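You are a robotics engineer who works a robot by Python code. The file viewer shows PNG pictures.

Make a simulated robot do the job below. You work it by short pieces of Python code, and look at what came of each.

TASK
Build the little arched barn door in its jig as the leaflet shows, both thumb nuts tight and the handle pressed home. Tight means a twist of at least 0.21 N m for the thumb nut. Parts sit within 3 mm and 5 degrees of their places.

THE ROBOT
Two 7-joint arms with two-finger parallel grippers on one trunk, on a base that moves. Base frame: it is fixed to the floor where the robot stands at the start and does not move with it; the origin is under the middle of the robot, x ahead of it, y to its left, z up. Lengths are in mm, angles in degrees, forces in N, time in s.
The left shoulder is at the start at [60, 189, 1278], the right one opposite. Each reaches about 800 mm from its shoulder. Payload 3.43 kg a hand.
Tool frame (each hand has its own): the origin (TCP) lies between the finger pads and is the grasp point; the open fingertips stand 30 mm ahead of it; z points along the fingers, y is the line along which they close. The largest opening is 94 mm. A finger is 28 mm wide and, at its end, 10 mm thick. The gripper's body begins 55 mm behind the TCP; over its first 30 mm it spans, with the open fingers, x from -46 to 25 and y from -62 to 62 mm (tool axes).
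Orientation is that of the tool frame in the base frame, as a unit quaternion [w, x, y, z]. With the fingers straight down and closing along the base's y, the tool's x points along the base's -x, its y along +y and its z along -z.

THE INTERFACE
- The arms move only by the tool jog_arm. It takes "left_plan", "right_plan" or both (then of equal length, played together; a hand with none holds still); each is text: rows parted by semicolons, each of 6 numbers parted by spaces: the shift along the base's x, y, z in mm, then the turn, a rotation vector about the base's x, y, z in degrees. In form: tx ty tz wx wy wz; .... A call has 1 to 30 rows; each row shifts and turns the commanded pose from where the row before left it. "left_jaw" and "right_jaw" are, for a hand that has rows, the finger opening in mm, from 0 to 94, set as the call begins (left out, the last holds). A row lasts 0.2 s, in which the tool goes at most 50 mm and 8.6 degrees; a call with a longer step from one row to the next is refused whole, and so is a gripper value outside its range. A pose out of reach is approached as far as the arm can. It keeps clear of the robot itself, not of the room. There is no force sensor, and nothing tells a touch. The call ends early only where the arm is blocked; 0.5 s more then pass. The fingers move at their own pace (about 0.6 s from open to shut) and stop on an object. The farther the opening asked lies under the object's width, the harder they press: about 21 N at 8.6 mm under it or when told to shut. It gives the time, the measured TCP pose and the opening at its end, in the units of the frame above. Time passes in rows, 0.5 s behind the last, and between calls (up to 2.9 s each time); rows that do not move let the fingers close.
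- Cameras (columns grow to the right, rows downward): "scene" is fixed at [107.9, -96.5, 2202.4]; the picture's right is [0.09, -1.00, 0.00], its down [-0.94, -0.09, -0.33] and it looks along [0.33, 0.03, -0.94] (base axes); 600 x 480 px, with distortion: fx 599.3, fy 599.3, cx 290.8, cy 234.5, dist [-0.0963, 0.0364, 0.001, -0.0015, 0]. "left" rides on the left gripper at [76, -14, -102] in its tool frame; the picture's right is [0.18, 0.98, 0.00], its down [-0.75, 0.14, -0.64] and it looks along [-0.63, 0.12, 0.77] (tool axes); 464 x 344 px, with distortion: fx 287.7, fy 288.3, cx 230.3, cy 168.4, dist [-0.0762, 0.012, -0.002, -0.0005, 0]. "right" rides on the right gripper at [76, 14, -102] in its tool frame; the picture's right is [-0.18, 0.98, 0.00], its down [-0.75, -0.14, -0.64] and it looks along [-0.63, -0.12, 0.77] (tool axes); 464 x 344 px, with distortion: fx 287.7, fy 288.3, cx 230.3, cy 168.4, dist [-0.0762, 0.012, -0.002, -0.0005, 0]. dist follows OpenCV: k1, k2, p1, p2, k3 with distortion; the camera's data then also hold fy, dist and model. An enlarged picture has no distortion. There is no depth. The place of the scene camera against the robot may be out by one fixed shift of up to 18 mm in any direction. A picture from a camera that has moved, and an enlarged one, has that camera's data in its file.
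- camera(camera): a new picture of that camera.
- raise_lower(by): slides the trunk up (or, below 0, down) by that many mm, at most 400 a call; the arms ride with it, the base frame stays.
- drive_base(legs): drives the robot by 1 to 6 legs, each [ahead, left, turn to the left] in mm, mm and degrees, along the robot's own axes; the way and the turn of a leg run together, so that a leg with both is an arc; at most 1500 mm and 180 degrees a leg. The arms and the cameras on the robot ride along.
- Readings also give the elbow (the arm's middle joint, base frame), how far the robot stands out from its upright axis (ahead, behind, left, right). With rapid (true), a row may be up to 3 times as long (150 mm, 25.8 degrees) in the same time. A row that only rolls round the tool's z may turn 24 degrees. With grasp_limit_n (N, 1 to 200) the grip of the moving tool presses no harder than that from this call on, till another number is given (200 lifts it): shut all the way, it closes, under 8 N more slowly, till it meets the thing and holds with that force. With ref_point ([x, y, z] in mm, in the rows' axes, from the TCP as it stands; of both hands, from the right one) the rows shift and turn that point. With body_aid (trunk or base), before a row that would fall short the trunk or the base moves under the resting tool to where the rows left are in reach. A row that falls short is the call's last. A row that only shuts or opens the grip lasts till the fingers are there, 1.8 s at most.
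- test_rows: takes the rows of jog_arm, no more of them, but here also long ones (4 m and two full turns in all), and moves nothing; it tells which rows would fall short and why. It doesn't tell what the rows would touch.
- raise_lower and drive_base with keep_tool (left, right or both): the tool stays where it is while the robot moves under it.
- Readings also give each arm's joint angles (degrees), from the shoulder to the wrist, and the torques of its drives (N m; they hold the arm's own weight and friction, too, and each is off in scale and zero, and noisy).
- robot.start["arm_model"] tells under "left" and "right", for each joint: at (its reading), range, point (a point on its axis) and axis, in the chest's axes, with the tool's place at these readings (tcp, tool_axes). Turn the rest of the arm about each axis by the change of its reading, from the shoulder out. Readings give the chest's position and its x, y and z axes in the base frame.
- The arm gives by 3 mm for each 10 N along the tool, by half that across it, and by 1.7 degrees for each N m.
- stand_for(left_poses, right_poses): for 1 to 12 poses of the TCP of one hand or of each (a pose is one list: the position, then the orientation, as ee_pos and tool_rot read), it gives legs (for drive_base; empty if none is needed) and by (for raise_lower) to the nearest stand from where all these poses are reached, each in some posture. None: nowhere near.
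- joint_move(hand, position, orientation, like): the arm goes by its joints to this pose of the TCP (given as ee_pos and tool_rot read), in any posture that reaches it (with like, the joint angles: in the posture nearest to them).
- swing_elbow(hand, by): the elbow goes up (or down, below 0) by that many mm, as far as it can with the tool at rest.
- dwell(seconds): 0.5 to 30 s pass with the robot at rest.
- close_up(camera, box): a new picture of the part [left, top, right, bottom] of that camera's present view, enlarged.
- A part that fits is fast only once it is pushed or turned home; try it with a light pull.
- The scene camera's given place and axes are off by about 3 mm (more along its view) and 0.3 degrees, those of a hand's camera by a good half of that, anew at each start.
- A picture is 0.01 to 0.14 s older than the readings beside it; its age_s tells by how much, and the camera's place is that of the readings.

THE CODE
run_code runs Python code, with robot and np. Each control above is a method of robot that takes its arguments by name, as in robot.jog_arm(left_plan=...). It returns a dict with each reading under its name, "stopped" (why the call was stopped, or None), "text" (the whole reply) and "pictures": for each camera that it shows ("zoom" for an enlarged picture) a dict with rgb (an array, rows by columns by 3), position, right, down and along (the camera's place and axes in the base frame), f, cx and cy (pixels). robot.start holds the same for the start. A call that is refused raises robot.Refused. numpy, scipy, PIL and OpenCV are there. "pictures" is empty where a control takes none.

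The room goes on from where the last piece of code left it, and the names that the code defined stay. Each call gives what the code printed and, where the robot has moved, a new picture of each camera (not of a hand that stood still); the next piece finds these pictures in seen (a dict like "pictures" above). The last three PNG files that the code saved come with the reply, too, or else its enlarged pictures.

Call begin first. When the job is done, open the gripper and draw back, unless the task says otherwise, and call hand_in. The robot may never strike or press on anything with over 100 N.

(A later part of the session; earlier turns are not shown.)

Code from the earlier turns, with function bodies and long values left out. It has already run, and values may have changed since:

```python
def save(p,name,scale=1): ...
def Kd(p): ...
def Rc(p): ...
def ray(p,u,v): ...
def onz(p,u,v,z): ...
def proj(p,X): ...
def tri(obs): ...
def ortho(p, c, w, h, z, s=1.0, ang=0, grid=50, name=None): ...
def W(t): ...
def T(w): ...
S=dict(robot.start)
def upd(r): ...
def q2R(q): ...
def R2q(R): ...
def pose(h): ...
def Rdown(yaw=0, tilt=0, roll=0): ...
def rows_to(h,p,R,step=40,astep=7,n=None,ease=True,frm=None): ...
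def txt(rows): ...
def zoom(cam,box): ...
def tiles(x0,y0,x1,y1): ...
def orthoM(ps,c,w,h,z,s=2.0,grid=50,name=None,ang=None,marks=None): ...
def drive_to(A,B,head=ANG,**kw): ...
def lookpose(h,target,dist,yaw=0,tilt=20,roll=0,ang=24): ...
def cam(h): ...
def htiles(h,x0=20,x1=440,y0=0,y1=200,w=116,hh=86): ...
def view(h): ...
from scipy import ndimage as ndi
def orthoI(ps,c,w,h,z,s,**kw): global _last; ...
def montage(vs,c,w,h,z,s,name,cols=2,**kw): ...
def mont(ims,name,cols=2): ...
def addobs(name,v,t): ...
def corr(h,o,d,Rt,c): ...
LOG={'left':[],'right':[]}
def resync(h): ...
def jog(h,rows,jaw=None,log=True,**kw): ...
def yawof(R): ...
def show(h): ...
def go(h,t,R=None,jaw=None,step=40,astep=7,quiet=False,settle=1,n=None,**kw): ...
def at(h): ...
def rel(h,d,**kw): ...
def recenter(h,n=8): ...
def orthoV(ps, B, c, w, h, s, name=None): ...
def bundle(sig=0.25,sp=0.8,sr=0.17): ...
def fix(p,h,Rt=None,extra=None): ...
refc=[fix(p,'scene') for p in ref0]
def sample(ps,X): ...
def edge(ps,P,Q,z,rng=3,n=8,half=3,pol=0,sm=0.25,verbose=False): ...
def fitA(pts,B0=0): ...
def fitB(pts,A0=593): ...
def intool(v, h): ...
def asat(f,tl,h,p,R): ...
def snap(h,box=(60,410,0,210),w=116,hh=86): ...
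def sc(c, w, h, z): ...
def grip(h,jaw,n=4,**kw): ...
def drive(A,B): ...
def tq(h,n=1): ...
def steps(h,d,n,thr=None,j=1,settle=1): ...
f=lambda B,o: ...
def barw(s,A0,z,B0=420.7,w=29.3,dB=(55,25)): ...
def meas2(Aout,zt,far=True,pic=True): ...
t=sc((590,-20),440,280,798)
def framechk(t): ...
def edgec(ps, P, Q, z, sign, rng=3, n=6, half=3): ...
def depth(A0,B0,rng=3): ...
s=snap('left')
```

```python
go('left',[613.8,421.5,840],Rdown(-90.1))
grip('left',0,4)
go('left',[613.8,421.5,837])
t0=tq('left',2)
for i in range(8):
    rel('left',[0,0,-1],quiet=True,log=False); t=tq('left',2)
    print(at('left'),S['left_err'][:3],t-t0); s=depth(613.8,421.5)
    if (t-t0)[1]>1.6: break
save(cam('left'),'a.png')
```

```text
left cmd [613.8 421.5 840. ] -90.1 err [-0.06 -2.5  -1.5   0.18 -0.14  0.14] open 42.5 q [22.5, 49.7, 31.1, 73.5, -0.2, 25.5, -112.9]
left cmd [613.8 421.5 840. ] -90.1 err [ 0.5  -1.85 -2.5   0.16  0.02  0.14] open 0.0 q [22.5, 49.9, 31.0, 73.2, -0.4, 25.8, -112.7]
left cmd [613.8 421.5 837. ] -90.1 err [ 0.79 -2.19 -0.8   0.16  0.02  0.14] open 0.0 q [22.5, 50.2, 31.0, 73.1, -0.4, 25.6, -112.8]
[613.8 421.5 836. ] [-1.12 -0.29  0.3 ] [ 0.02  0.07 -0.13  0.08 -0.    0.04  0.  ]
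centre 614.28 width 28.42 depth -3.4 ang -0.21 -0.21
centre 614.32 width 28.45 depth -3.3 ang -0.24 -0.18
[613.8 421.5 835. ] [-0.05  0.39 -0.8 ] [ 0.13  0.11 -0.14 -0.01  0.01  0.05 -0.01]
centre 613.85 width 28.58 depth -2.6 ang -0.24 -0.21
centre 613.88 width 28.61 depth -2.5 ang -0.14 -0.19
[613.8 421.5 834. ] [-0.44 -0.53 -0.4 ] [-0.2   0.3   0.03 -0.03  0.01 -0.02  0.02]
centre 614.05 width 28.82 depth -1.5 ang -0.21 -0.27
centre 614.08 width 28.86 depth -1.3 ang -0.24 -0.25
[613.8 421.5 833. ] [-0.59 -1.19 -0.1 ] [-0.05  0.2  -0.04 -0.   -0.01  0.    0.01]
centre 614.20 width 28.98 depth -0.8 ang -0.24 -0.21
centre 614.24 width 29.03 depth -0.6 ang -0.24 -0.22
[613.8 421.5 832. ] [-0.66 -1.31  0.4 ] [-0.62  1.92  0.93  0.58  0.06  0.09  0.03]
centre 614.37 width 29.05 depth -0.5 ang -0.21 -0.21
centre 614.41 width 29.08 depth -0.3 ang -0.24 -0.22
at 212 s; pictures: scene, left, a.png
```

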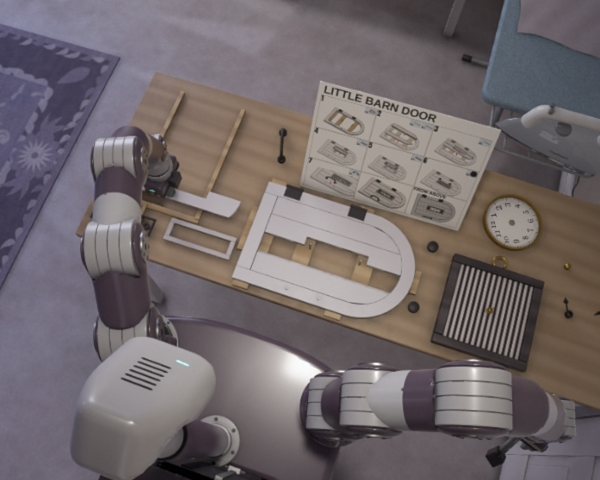

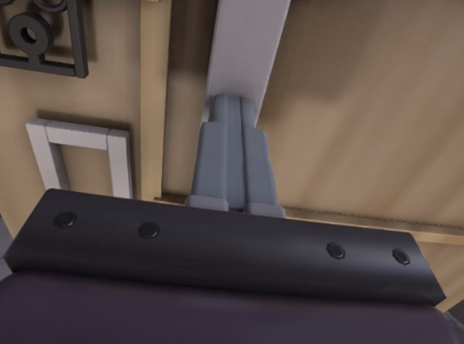

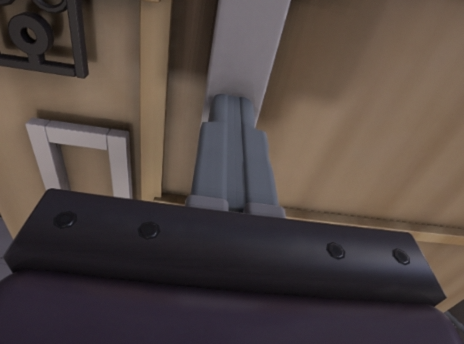

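```python
rel('left',[0,0,4]); grip('left',42,4)
go('left',[614,421.5,828.2],Rdown(-90.25),step=2,settle=2)
s=depth(614,421.5)
grip('left',0,6)
s=depth(614,421.5)
rel('left',[0,0,15],step=5,settle=2)
s=depth(614,421.5)
rel('left',[0,0,55],step=15)
go('left',[556.2,-14,900],Rdown(-90.2),step=20)
go('left',[556.2,-14,866],step=10,settle=2)
e=np.mean(LOG['left'][-2:],0); zt=866+e[2]-26; print(zt)
t=sc((570,-60),340,140,zt)
_=orthoM(t,(570,-80),280,160,zt,s=4,name='a.png',grid=20)
```

```text
left cmd [613.8 421.5 836. ] -90.1 err [-0.61 -1.92 -1.3   0.16  0.02  0.14] open 0.0 q [22.5, 50.3, 31.0, 73.0, -0.4, 25.5, -112.8]
left cmd [613.8 421.5 836. ] -90.1 err [-0.73 -2.25 -1.   -0.23 -0.11  0.14] open 41.9 q [22.7, 50.3, 31.0, 73.0, 0.7, 25.6, -113.9]
left cmd [614.  421.5 828.2] -90.3 err [-0.3  -1.89 -0.5  -0.16 -0.02 -0.03] open 41.9 q [22.8, 51.7, 31.0, 72.1, 0.6, 25.3, -114.4]
centre 615.15 width 30.20 depth 4.6 ang 0.07 0.00
centre 615.20 width 30.20 depth 4.6 ang 0.00 -0.00
left cmd [614.  421.5 828.2] -90.3 err [-0.76 -1.7  -0.9  -0.18  0.14 -0.03] open 28.9 q [22.8, 51.7, 31.0, 72.1, 0.4, 25.3, -114.3]
centre 614.40 width 30.33 depth 5.1 ang -0.14 -0.10
centre 614.44 width 30.36 depth 5.3 ang 0.10 -0.11
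left cmd [614.  421.5 843.2] -90.3 err [-2.58 -1.01 -2.3  -0.18  0.14 -0.03] open 28.9 q [22.8, 49.0, 31.0, 73.9, 0.4, 26.2, -114.3]
centre 614.67 width 29.81 depth 2.9 ang 3.72 -0.13
centre 614.46 width 30.32 depth 5.1 ang 0.00 -0.11
left cmd [614.  421.5 898.2] -90.3 err [-1.39 -0.82  1.   -0.18  0.14 -0.03] open 28.9 q [22.8, 40.5, 29.9, 78.9, 0.4, 30.8, -114.2]
left cmd [556.19 -14.   900.  ] -90.2 err [-0.03 -1.82  2.1   0.16  0.02 -0.16] open 28.9 q [-38.5, 39.7, 30.3, 79.4, -0.1, 30.6, -52.5]
left cmd [556.2 -14.  866. ] -90.2 err [ 1.02 -2.8  -0.1   0.09 -0.07 -0.07] open 28.9 q [-38.4, 44.9, 31.2, 76.4, -0.1, 27.6, -52.6]
840.9980000000002
at 226 s; pictures: scene, left, a.png
```

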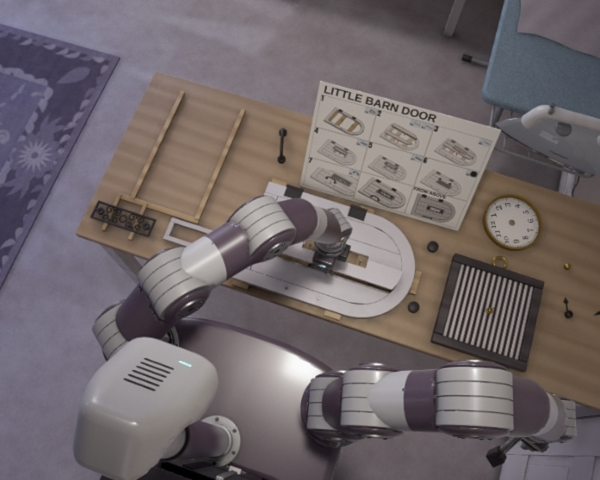

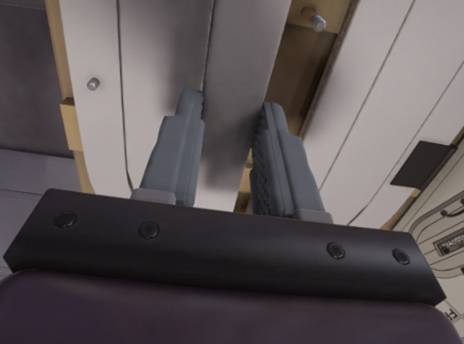

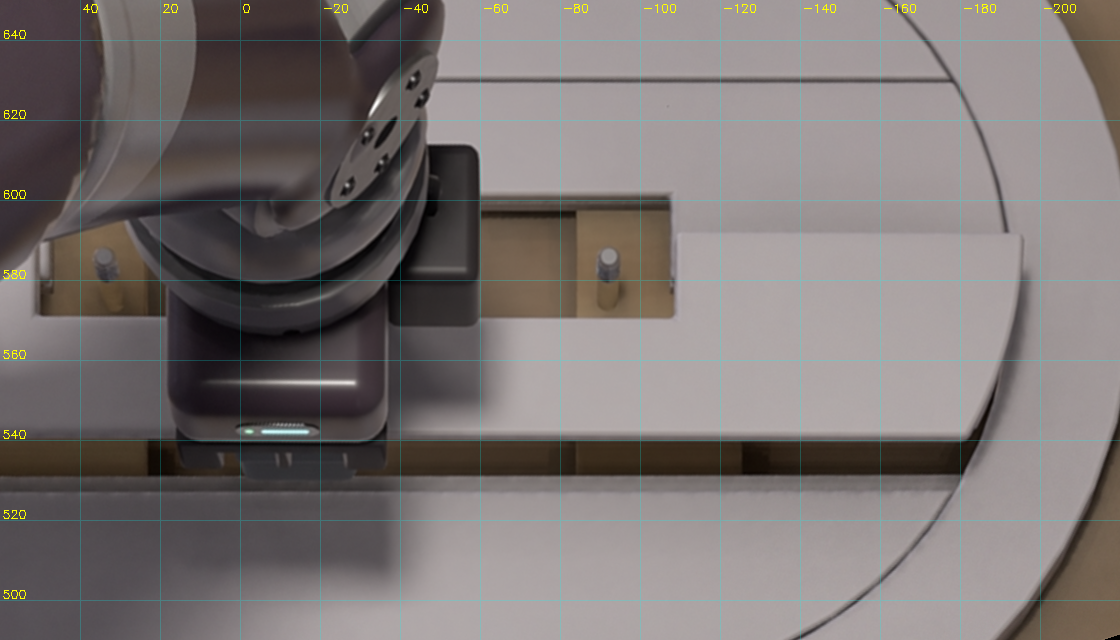

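```python
go('left',[556.2,-14,843],Rdown(-90.15),step=5,settle=2)
def loc4(pic=True):
    s=snap('left'); c=at('left'); camA=T(s[0]['position'])[0]; camz=s[0]['position'][2]
    a=fitA(edge(s,(489.85,45),(489.85,5),798,pol='dark',rng=4),-15); b=fitA(edge(s,(645.6,35),(645.6,-45),798,pol='dark',rng=4),-15)
    k=(645.6-489.85)/(b[0]-a[0]); dz=(k-1)*(camz-798); dA=489.85-(camA+(a[0]-camA)*k)
    zt=c[2]+dz-25; e1=fitA(edgec(s,(c[0]+14.6,c[1]+50),(c[0]+14.6,c[1]+25),c[2]-25,-1),-15)
    print('hand: dz %.2f dA %.2f  seam ang %.2f %.2f  bar notch edge A %.2f -> inner %.2f ang %.2f; top z %.1f'%(dz,dA,a[1],b[1],e1[0]+dA,e1[0]+dA+21.7,e1[1],zt))
    t=sc((570,-80),260,120,zt)
    o1=fitA(np.r_[edge(t,(570.8,-65),(570.8,-100),zt,pol=-1,rng=2.5),edge(t,(570.8,42),(570.8,26),zt,pol=-1,rng=2.5,n=4)],-15)
    o2=fitB(edge(t,(574,-108.5),(586,-108.5),zt,pol=-1,half=1,rng=2.5),580)
    print('scene: notch edge',o1,'-> inner %.2f'%(o1[0]+21.7),'notch end',o2)
    if pic:
        mont([orthoI(t,(567,-150),130,80,zt,7,grid=10),orthoI(s,(566,-15),130,80,c[2]-25,7,grid=10)],'a.png',1)
    return t,s
t,s=loc4()
```

```text
left cmd [556.2 -14.  843. ] -90.1 err [ 0.13 -0.03  0.4   0.09 -0.07 -0.13] open 28.9 q [-38.4, 48.4, 31.6, 74.3, -0.1, 25.7, -52.4]
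hand: dz -0.30 dA -0.56  seam ang -0.00 0.14  bar notch edge A 570.12 -> inner 591.82 ang -0.05; top z 817.7
scene: notch edge [569.97  -0.22   0.02  12.  ] -> inner 591.67 notch end [-108.69    0.28    0.06    8.  ]
at 228 s; pictures: scene, left, a.png
```

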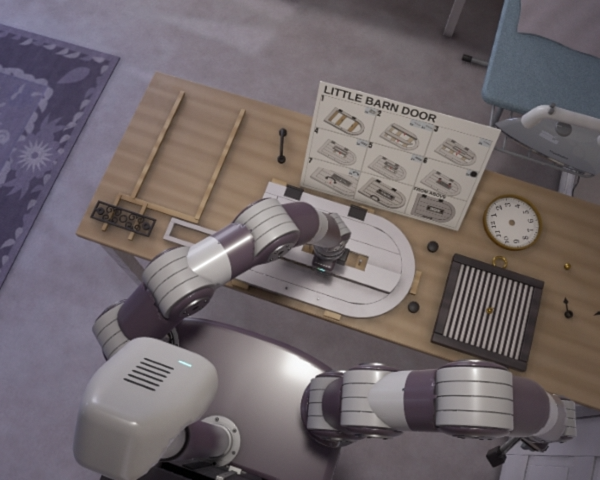

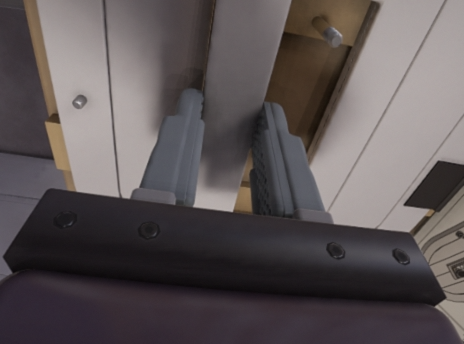

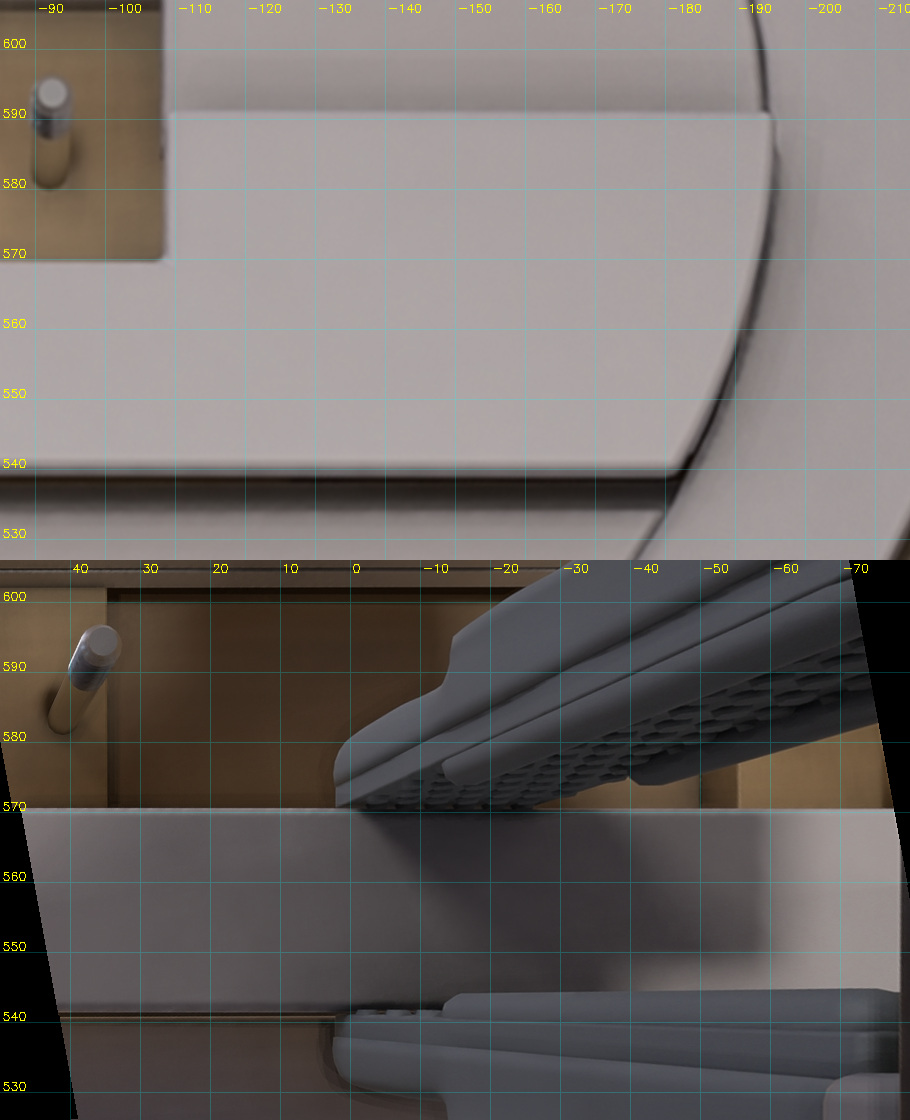

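```python
go('left',[557,-14,837.5],Rdown(-90.0),step=2,settle=2)
t,s=loc4()
```

```text
left cmd [557.  -14.  837.5] -90.0 err [-1.18 -2.53 -1.    0.09 -0.07 -0.28] open 28.9 q [-38.4, 49.4, 31.6, 73.6, -0.1, 25.4, -52.5]
hand: dz -0.40 dA -0.89  seam ang 0.15 0.29  bar notch edge A 570.62 -> inner 592.32 ang 0.13; top z 812.1
scene: notch edge [570.47  -0.22   0.02  12.  ] -> inner 592.17 notch end [-108.76    0.38    0.09    8.  ]
at 229 s; pictures: scene, left, a.png
```

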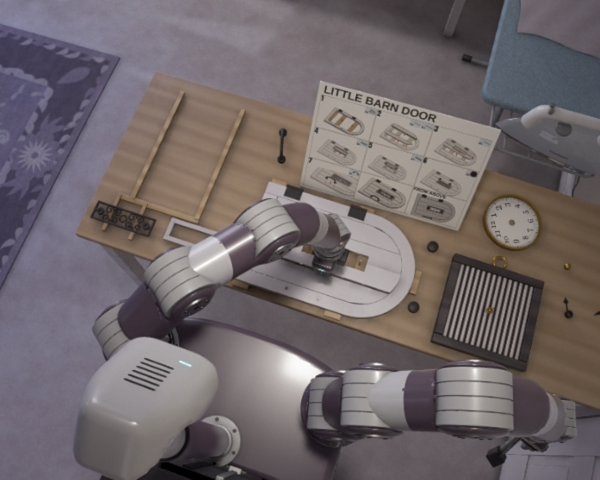

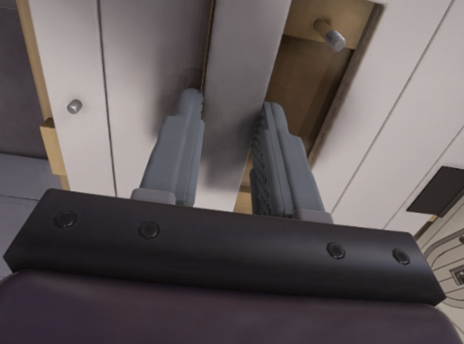

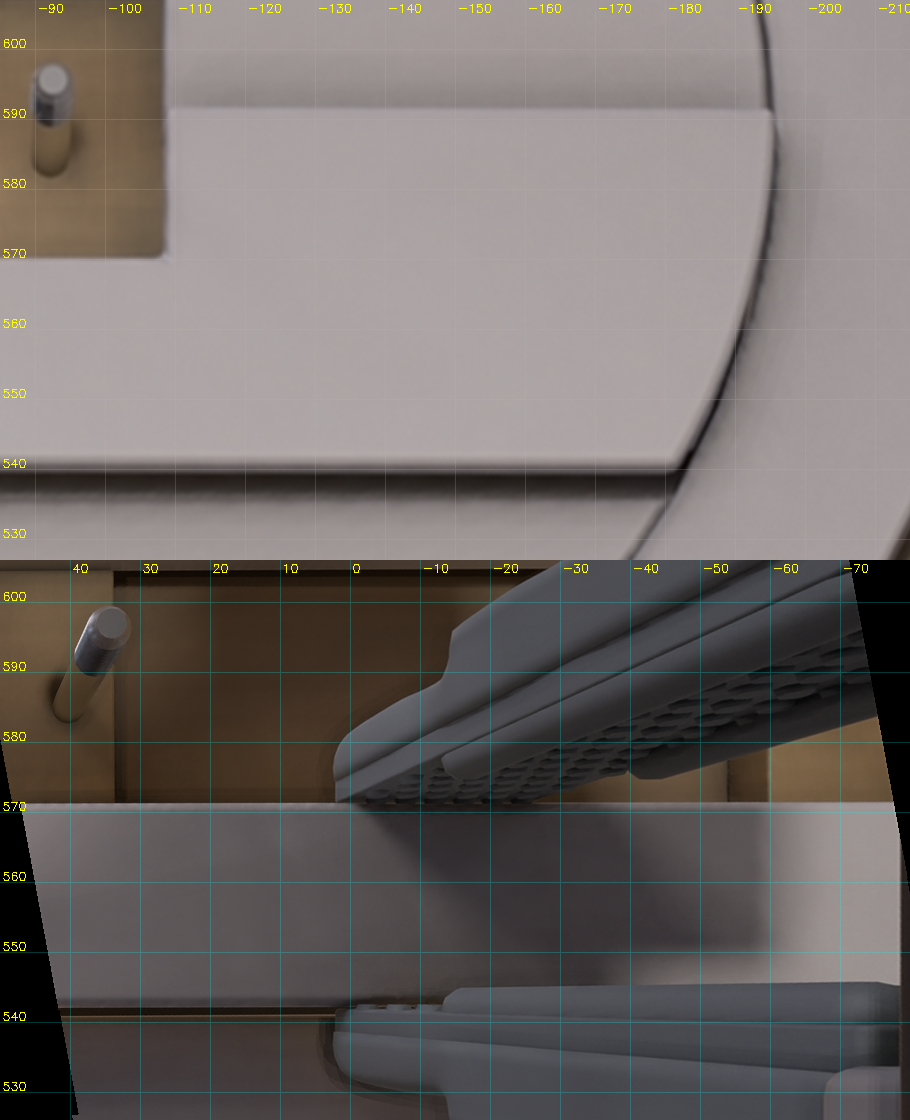

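```python
go('left',[557.2,-14,836],Rdown(-89.8),settle=2)
steps('left',[0,0,-1.5],3,thr=1.8)
t,s=loc4()
```

```text
left cmd [557.2 -14.  836. ] -89.8 err [ 0.51 -1.03 -0.4   0.07  0.09  0.  ] open 28.9 q [-38.4, 49.8, 31.6, 73.3, -0.1, 25.4, -52.1]
   start [557.2 -14.  836. ] [  0.38 -18.06 -10.04  -4.16  -0.04   0.     0.02]
   [557.2 -14.  834.5] err [-0.19 -1.1  -2.1 ] dT [-0.04 -0.3   0.02 -0.05  0.   -0.04  0.04]
   [557.2 -14.  833. ] err [-0.63 -2.65 -0.3 ] dT [-0.05  0.08  0.19 -0.05  0.06  0.07 -0.09]
   [557.2 -14.  831.5] err [-0.85 -2.6  -0.6 ] dT [ 0.04  0.25  0.04 -0.09  0.04  0.1  -0.08]
hand: dz -0.43 dA -0.98  seam ang -0.15 0.05  bar notch edge A 570.67 -> inner 592.37 ang 0.21; top z 806.1
scene: notch edge [570.46   0.23   0.02  12.  ] -> inner 592.16 notch end [-109.33    1.39    0.02    8.  ]
at 232 s; pictures: scene, left, a.png
```

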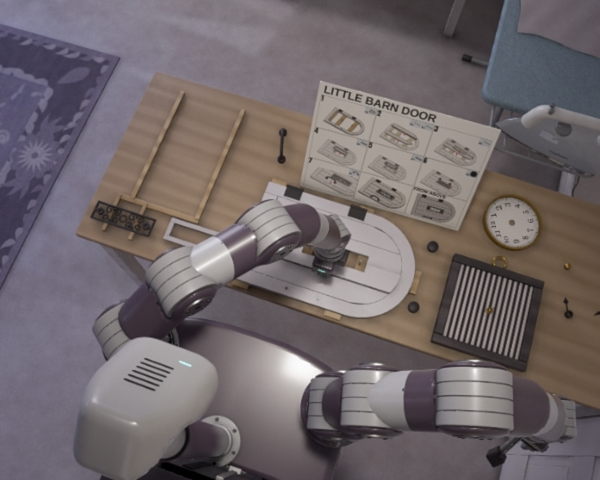

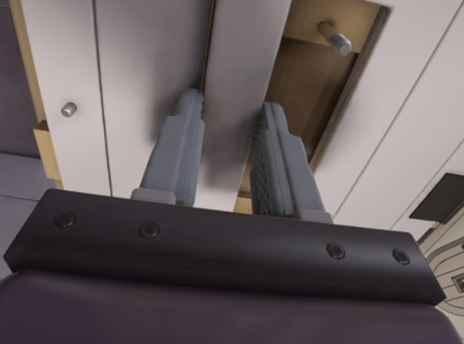

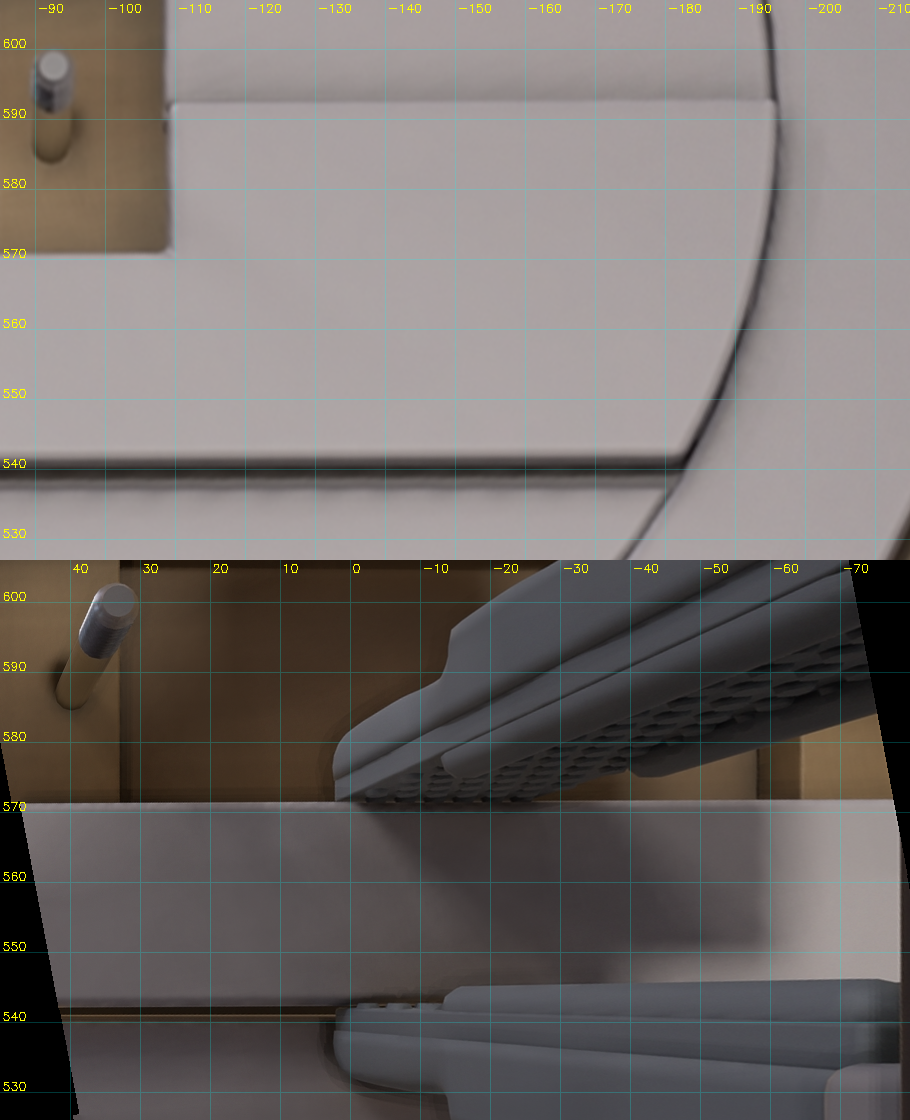

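```python
rel('left',[0.3,0.4,-1])
steps('left',[0,0,-1],4,thr=1.5)
rel('left',[0,0,0.8])
grip('left',36,5)
rel('left',[0,0,15],step=6); rel('left',[0,0,60],step=20)
go('left',[540,380,920],jaw=80)
t=sc((590,-20),440,280,798); ref4=t
_=orthoM(t,(593,-20),440,290,798,s=2.6,name='a.png',grid=50)
framechk(t)
_=orthoM(t,(593,-28),200,80,798,s=6,name='b.png',grid=10)
```

```text
left cmd [557.5 -13.6 830.5] -89.8 err [ 0.26 -2.04 -1.    0.07  0.09 -0.16] open 28.9 q [-38.3, 50.8, 31.5, 72.5, 0.1, 25.3, -52.6]
   start [557.5 -13.6 830.5] [  0.71 -18.23 -10.13  -4.36  -0.02  -0.26   0.09]
   [557.5 -13.6 829.5] err [ 0.26 -2.04 -0.2 ] dT [ 0.25  1.4   0.34 -0.1   0.04 -0.13  0.01]
   [557.5 -13.6 828.5] err [ 0.36 -2.01  0.7 ] dT [-0.15  2.7   1.28  0.21  0.05 -0.29  0.03]
left cmd [557.5 -13.6 829.3] -89.8 err [-0.1  -1.82  0.    0.07  0.09 -0.25] open 28.9 q [-38.3, 50.7, 31.6, 72.6, 0.1, 25.1, -52.5]
left cmd [557.5 -13.6 829.3] -89.8 err [ 0.04 -1.16  0.    0.14  0.18 -0.25] open 36.2 q [-38.1, 50.7, 31.6, 72.6, 0.2, 25.2, -52.7]
left cmd [557.5 -13.6 844.3] -89.8 err [-1.17 -0.84 -0.6   0.07  0.09 -0.25] open 36.2 q [-38.3, 48.3, 31.6, 74.2, 0.0, 25.9, -52.4]
left cmd [557.5 -13.6 904.3] -89.8 err [-1.42 -4.    1.2   0.07  0.09 -0.25] open 36.2 q [-38.4, 39.2, 30.2, 79.5, 0.0, 31.2, -52.3]
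left cmd [540. 380. 920.] -89.8 err [-1.35  1.02 -0.6   0.04 -0.32  0.  ] open 80.0 q [21.7, 24.3, 38.1, 97.2, 0.6, 20.1, -112.9]
near seam [489.79   0.02   0.02   8.  ] far seam [695.69  -0.03   0.03   8.  ]
far out [727.4   -0.03   0.01   8.  ] left out [191.52  -0.     0.02   8.  ]
at 240 s; pictures: scene, left, a.png, b.png
```

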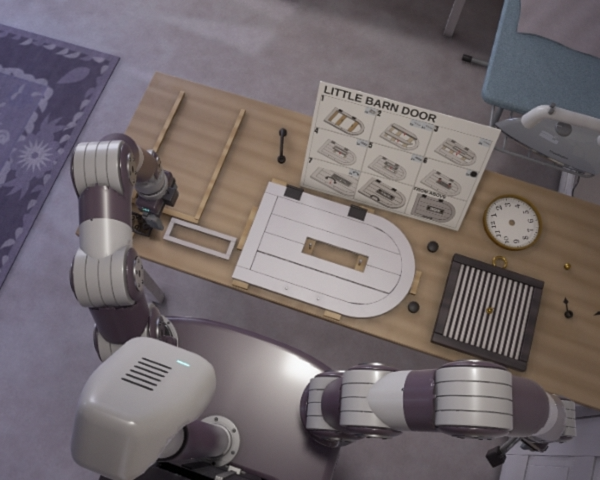

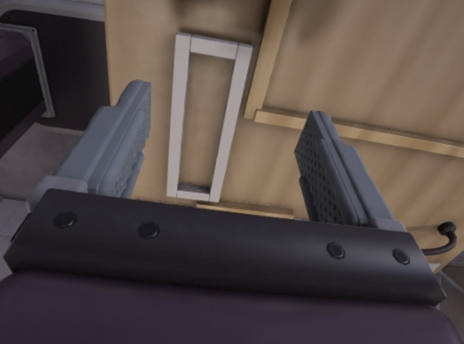

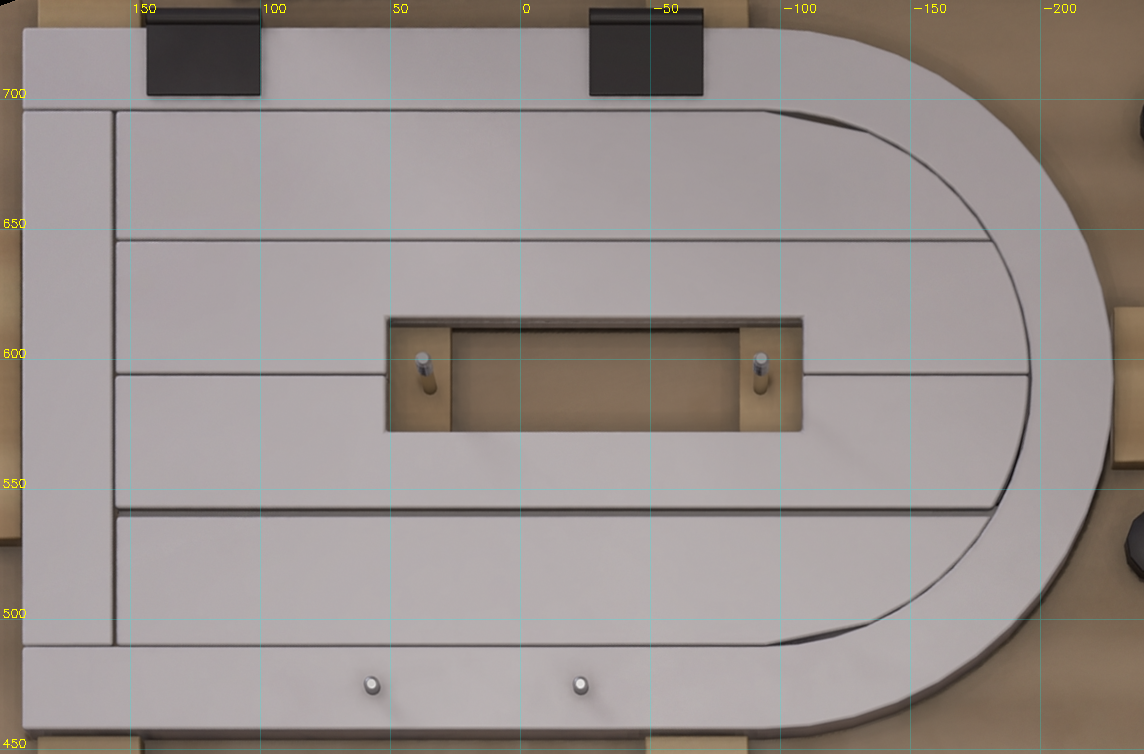

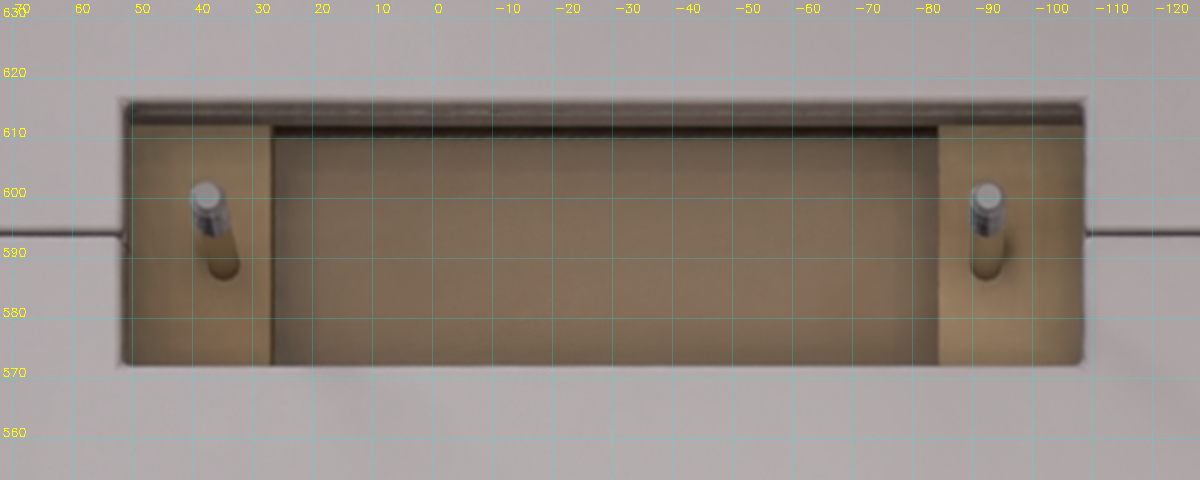

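```python
go('left',[590,-14,900],Rdown(-90),jaw=0,step=30)
go('left',[590,-14,845],step=15)
go('left',[590,-14,820],step=6,settle=2)
rel('left',[-6,0,0],step=2)
def p4edge():
    t=sc((580,-80),120,60,798); return fitA(edge(t,(571,-62),(571,-100),798,pol=-1,rng=3),-80)
for i in range(8):
    e=p4edge(); print(at('left'),e,S['left_joint torques'])
    if e[0]<570.9: break
    rel('left',[-0.8,0,0],quiet=True)
rel('left',[6,0,0]); rel('left',[0,0,80],step=20)
go('left',[527,500,900],Rdown(-90),jaw=94)
go('left',[527,520,852],Rdown(-90,-30))
s=snap('left')
save(zoom('left',[150,90,330,225]),'a.png',2)
```

```text
left cmd [590.   -14.   899.99] -90.0 err [-1.26  1.78  1.71  0.18 -0.14  0.2 ] open 0.0 q [-35.8, 43.9, 27.8, 73.7, -0.3, 34.5, -54.6]
left cmd [590. -14. 845.] -90.0 err [-2.99 -1.22  0.7   0.18 -0.14  0.2 ] open 0.0 q [-35.9, 52.4, 28.6, 68.6, -0.3, 30.4, -54.4]
left cmd [590. -14. 820.] -90.0 err [ 0.5  -2.42  1.    0.18 -0.14  0.2 ] open 0.0 q [-36.0, 56.5, 28.2, 65.6, -0.3, 29.5, -54.4]
left cmd [584. -14. 820.] -90.0 err [-0.17 -2.52  1.9   0.27 -0.21  0.2 ] open 0.0 q [-36.5, 55.6, 29.1, 66.8, -0.4, 28.4, -53.8]
[584. -14. 820.] [572.03  -0.14   0.02   8.  ] [0.41, -18.05, -9.83, -4.11, 0.03, 0.13, -0.07]
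[583.2 -14.  820. ] [572.03  -0.14   0.02   8.  ] [0.23, -17.87, -9.8, -4.46, -0.02, -0.08, -0.02]
[582.4 -14.  820. ] [571.24  -0.04   0.02   8.  ] [0.44, -18.33, -9.32, -3.86, -0.01, 0.03, -0.04]
[581.6 -14.  820. ] [570.63  -0.06   0.02   8.  ] [0.28, -17.99, -9.86, -4.31, 0.0, 0.09, -0.03]
left cmd [587.6 -14.  820. ] -90.0 err [-3.5  -1.12  1.8   0.18 -0.14  0.13] open 0.0 q [-36.2, 55.9, 28.9, 66.5, -0.3, 28.7, -54.2]
left cmd [587.6 -14.  900. ] -90.0 err [-0.59 -1.64  1.3   0.11 -0.23  0.2 ] open 0.0 q [-36.2, 43.9, 27.9, 73.6, -0.3, 34.3, -54.2]
left cmd [527. 500. 900.] -90.0 err [-4.7  -0.86  1.4   0.18 -0.14  0.2 ] open 93.6 q [38.4, 33.9, 34.3, 86.4, -0.1, 25.2, -128.9]
left cmd [527. 520. 852.] -90.0 err [-1.78 -3.87  2.9   1.83 -0.13 -0.01] open 93.6 q [49.0, 66.8, 8.5, 73.5, 21.8, 55.3, -156.2]
at 256 s; pictures: scene, left, a.png
```

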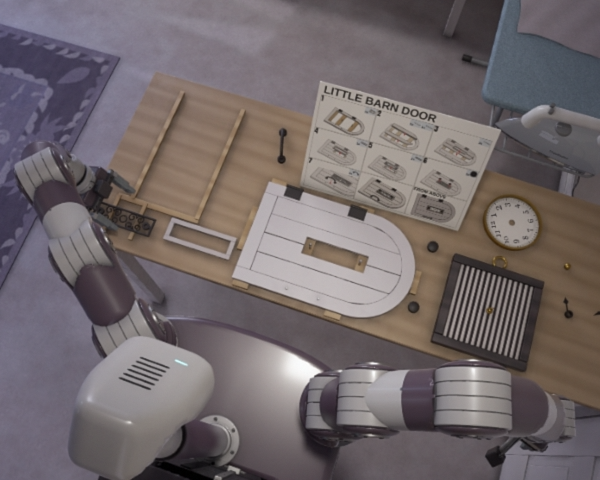

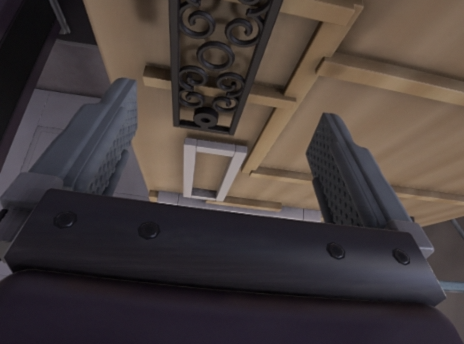

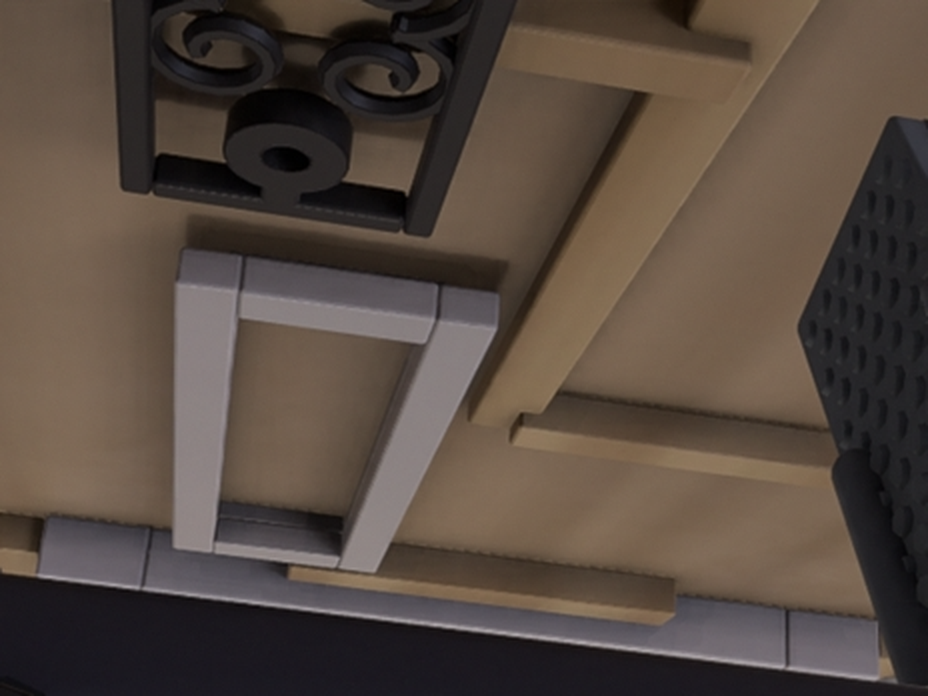

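```python
sv=s
go('left',[527,440,900],Rdown(-90),jaw=80)
go('left',[524,302,900],step=25)
go('left',[524,302,840],step=15,settle=2)
s=snap('left')
zt=791
print('scene near',fitA(edge(refc,(494,380),(494,225),zt,pol=1,rng=4),302),'far',fitA(edge(refc,(557,380),(557,225),zt,pol=-1,rng=3),302),'left',fitB(edge(refc,(502,390),(550,390),zt,pol=-1,rng=4),527),'right',fitB(edge(refc,(502,215),(550,215),zt,pol=1,rng=3),527))
a=orthoI(refc,(527,302),200,90,zt,5.5,grid=10); b=orthoI(s,(527,302),200,90,zt,5.5,grid=10)
mont([a,b],'a.png',1)
_=orthoV(sv,394,(527,790),90,40,11,name='b.png')
```

```text
left cmd [527. 440. 900.] -90.0 err [-2.89 -3.34  3.7   1.81 -0.11  0.2 ] open 79.5 q [29.6, 39.0, 18.7, 106.8, -5.9, 14.6, -114.5]
left cmd [524. 302. 900.] -90.0 err [-2.22 -1.25  4.8   1.81 -0.11  0.2 ] open 79.5 q [7.9, 31.3, 26.3, 113.8, -12.2, 8.5, -86.4]
left cmd [524. 302. 840.] -90.0 err [-2.42 -2.95  4.    1.81 -0.11  0.2 ] open 79.5 q [7.6, 35.8, 38.8, 101.3, -24.0, 4.2, -74.2]
scene near [497.4    0.32   0.05   8.  ] far [557.25   0.37   0.01   8.  ] left [391.99   0.42   0.02   8.  ] right [216.35   0.44   0.05   8.  ]
at 261 s; pictures: scene, left, a.png, b.png
```

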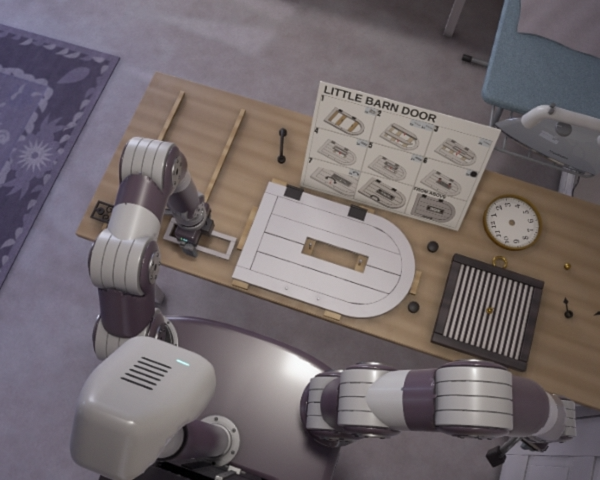

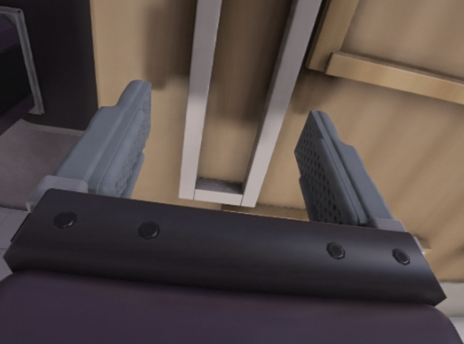

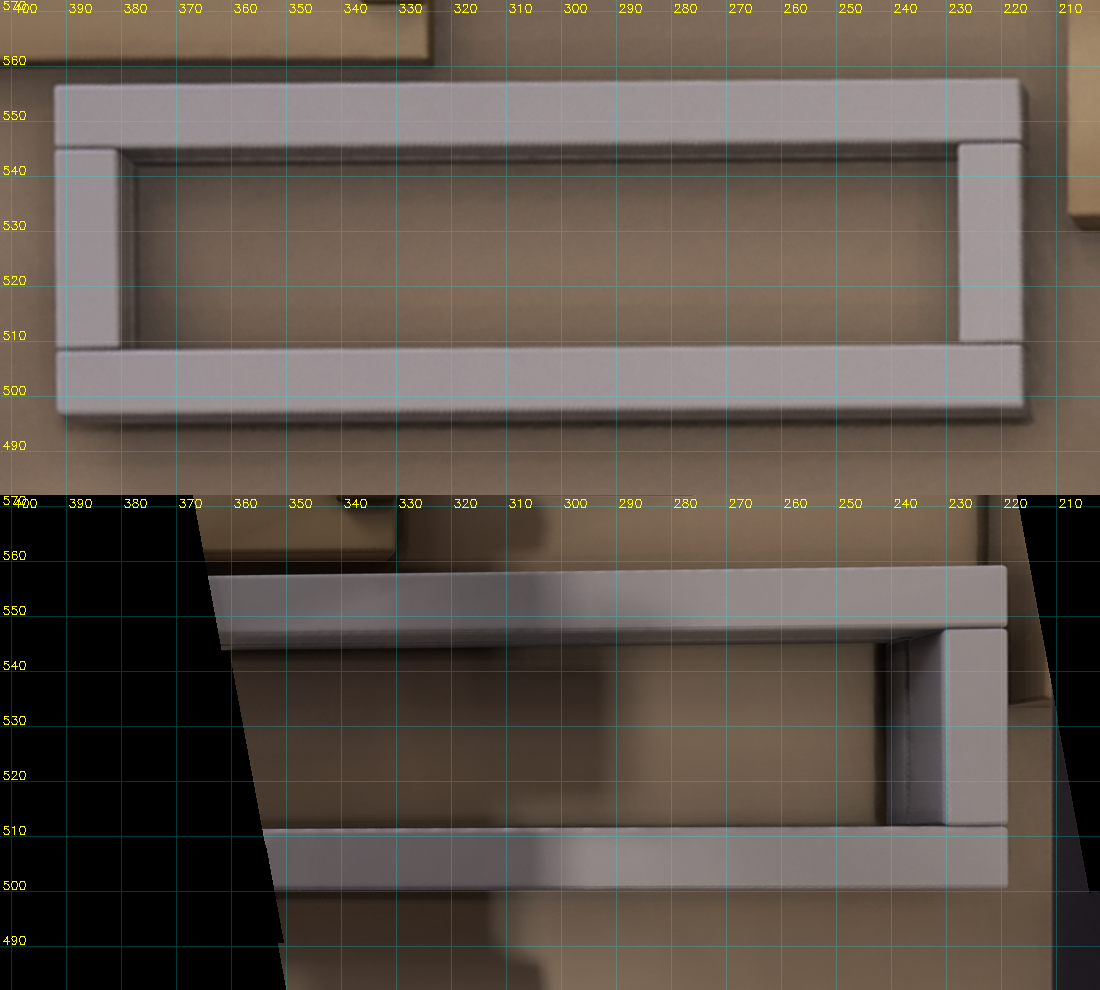

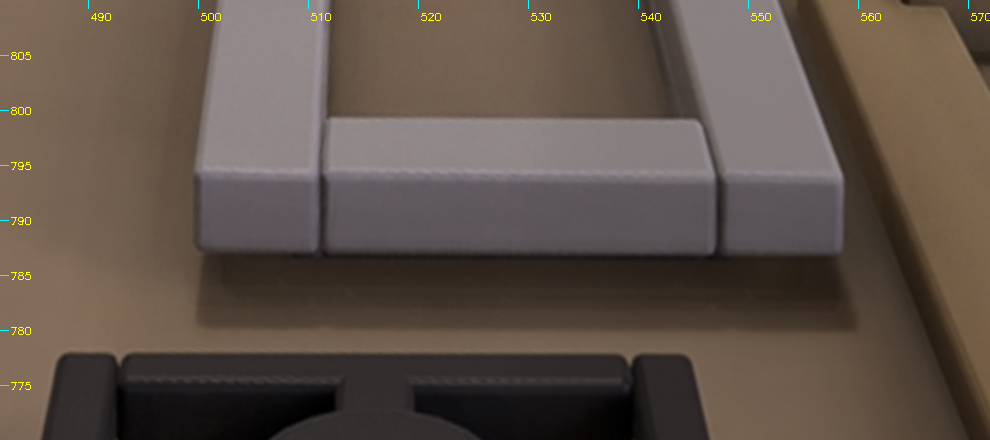

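```python
recenter('left',3)
go('left',[560,302,900],Rdown(-90),step=20)
drive(110,60)
go('left',[527.3,303,900],Rdown(-89.6),step=25)
go('left',[527.3,303,835],step=12,settle=2)
def trimmeas(s,A0,B0,zt,Bs=(50,-60)):
    a=fitA(edgec(s,(A0-30,B0+Bs[0]),(A0-30,B0+Bs[1]),zt,1,rng=5,n=10),B0); b=fitA(edgec(s,(A0+30,B0+Bs[0]),(A0+30,B0+Bs[1]),zt,-1,rng=5,n=10),B0)
    camz=s[0]['position'][2]; w=b[0]-a[0]
    print('near',a,'far',b,'centre %.2f width %.2f -> top z %.1f'%((a[0]+b[0])/2,w,camz-(camz-zt)*59.75/w))
s=snap('left'); trimmeas(s,527.3,303,790.5)
_=orthoM(s,(527,302),200,90,790.5,s=5.5,grid=10,name='a.png')
```

```text
recentred [-2.51 -2.52  4.17  1.81 -0.11  0.2 ]
left cmd [560. 302. 900.] -90.0 err [-1.28  0.96  0.8   0.32  0.04 -0.37] open 79.5 q [8.0, 41.3, 14.3, 111.9, -1.3, 12.4, -97.8]
base [107.13  59.27   0.  ] -13.6
left cmd [512.78 299.66 899.8 ] -91.1 err [-1.28  0.96  0.8   0.32  0.04 -0.37] open 79.5 q [8.0, 41.3, 14.3, 111.9, -1.3, 12.4, -97.9]
right cmd [ 244.51 -446.14 1050.  ] -20.8 err [-1.14  2.43  0.6   0.    0.11 -0.34] open 94.3 q [76.7, 11.3, 19.4, 114.3, -0.1, 34.9, -55.7]
left cmd [527.3 303.  900. ] -89.6 err [ 1.25 -0.07 -0.3  -0.09  0.07  0.05] open 79.5 q [8.4, 43.0, 13.2, 108.9, 0.7, 14.9, -98.6]
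left cmd [527.3 303.  835. ] -89.6 err [ 2.39 -0.1   2.1  -0.16 -0.02  0.05] open 79.5 q [8.4, 52.8, 15.9, 102.3, 1.1, 8.9, -99.1]
near [495.45   0.33   0.05   9.  ] far [554.9    0.19   0.03  10.  ] centre 525.18 width 59.46 -> top z 789.8
at 268 s; pictures: scene, right, left, a.png
```

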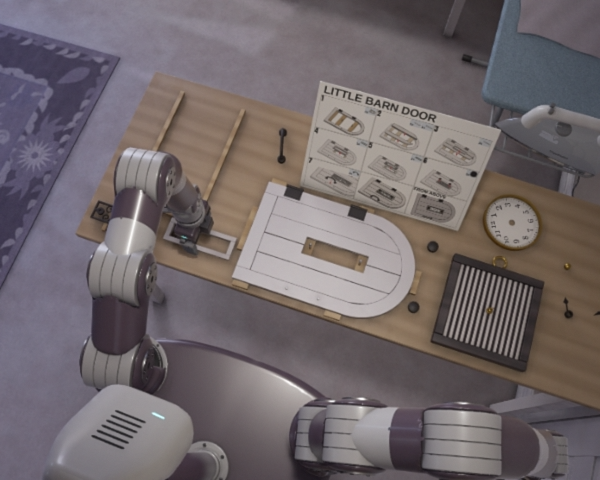

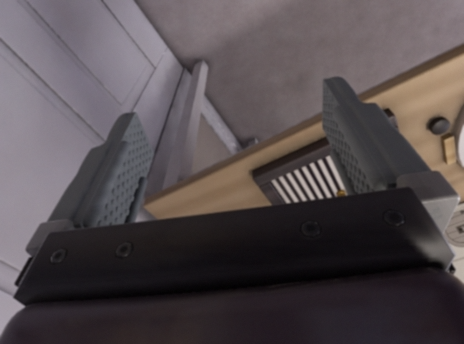

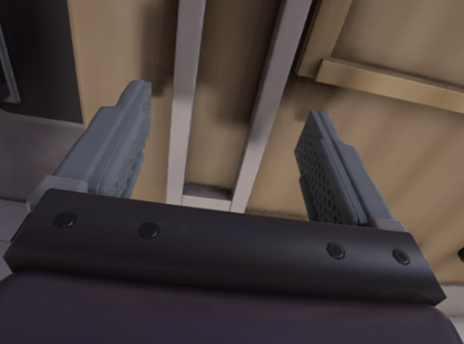

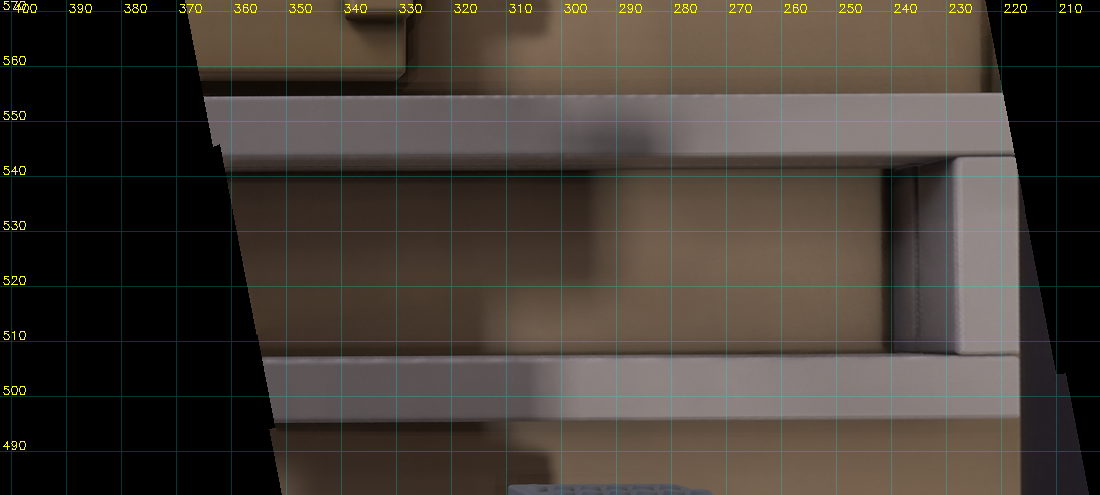

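```python
go('left',[525.2,303,814.5],Rdown(-89.7),jaw=72,step=4,settle=2)
s=snap('left'); trimmeas(s,525.2,303,790,(50,25))
grip('left',0,6)
s=snap('left'); trimmeas(s,525.2,303,790,(50,25))
rel('left',[0,0,15],step=5); rel('left',[0,0,65],step=15)
go('left',[593,-29,895],Rdown(-90),step=25)
go('left',[593,-29,868],step=8,settle=2)
e=np.mean(LOG['left'][-2:],0); zt=868+e[2]-24.5; print(zt)
t=sc((593,-30),240,120,zt)
_=orthoM(t,(593,-30),220,120,zt,s=5,name='a.png',grid=10)
```

```text
left cmd [525.2 303.  814.5] -89.7 err [ 2.33 -0.53  0.8  -0.09  0.07  0.16] open 71.7 q [8.3, 56.0, 16.8, 100.1, 1.0, 7.0, -98.9]
near [495.53   0.15   0.01   9.  ] far [555.62   0.25   0.01  10.  ] centre 525.58 width 60.09 -> top z 790.7
left cmd [525.2 303.  814.5] -89.7 err [ 2.52 -0.89  1.   -0.02  0.16  0.16] open 58.8 q [8.2, 56.0, 16.7, 100.0, -0.1, 7.3, -97.7]
near [495.28   0.17   0.01   9.  ] far [555.27   0.13   0.01  10.  ] centre 525.28 width 59.99 -> top z 790.5
left cmd [525.2 303.  829.5] -89.7 err [ 1.43 -0.64  1.9  -0.02  0.16  0.16] open 58.8 q [8.3, 53.4, 16.6, 101.9, -0.1, 8.2, -97.8]
left cmd [525.2 303.  894.5] -89.7 err [ 0.15 -0.03  0.   -0.02  0.16  0.16] open 58.8 q [8.3, 43.2, 14.8, 107.9, 0.0, 14.2, -97.9]
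left cmd [592.99 -29.   895.  ] -90.0 err [-2.07  0.84  1.   -0.09  0.07 -0.05] open 58.8 q [-33.3, 63.4, 3.5, 72.3, 0.3, 40.7, -56.9]
left cmd [593. -29. 868.] -90.0 err [-0.51 -1.35  1.   -0.09  0.07 -0.05] open 58.8 q [-33.3, 67.5, 3.8, 69.2, 0.3, 39.4, -57.0]
844.4980000000007
at 278 s; pictures: scene, left, a.png
```

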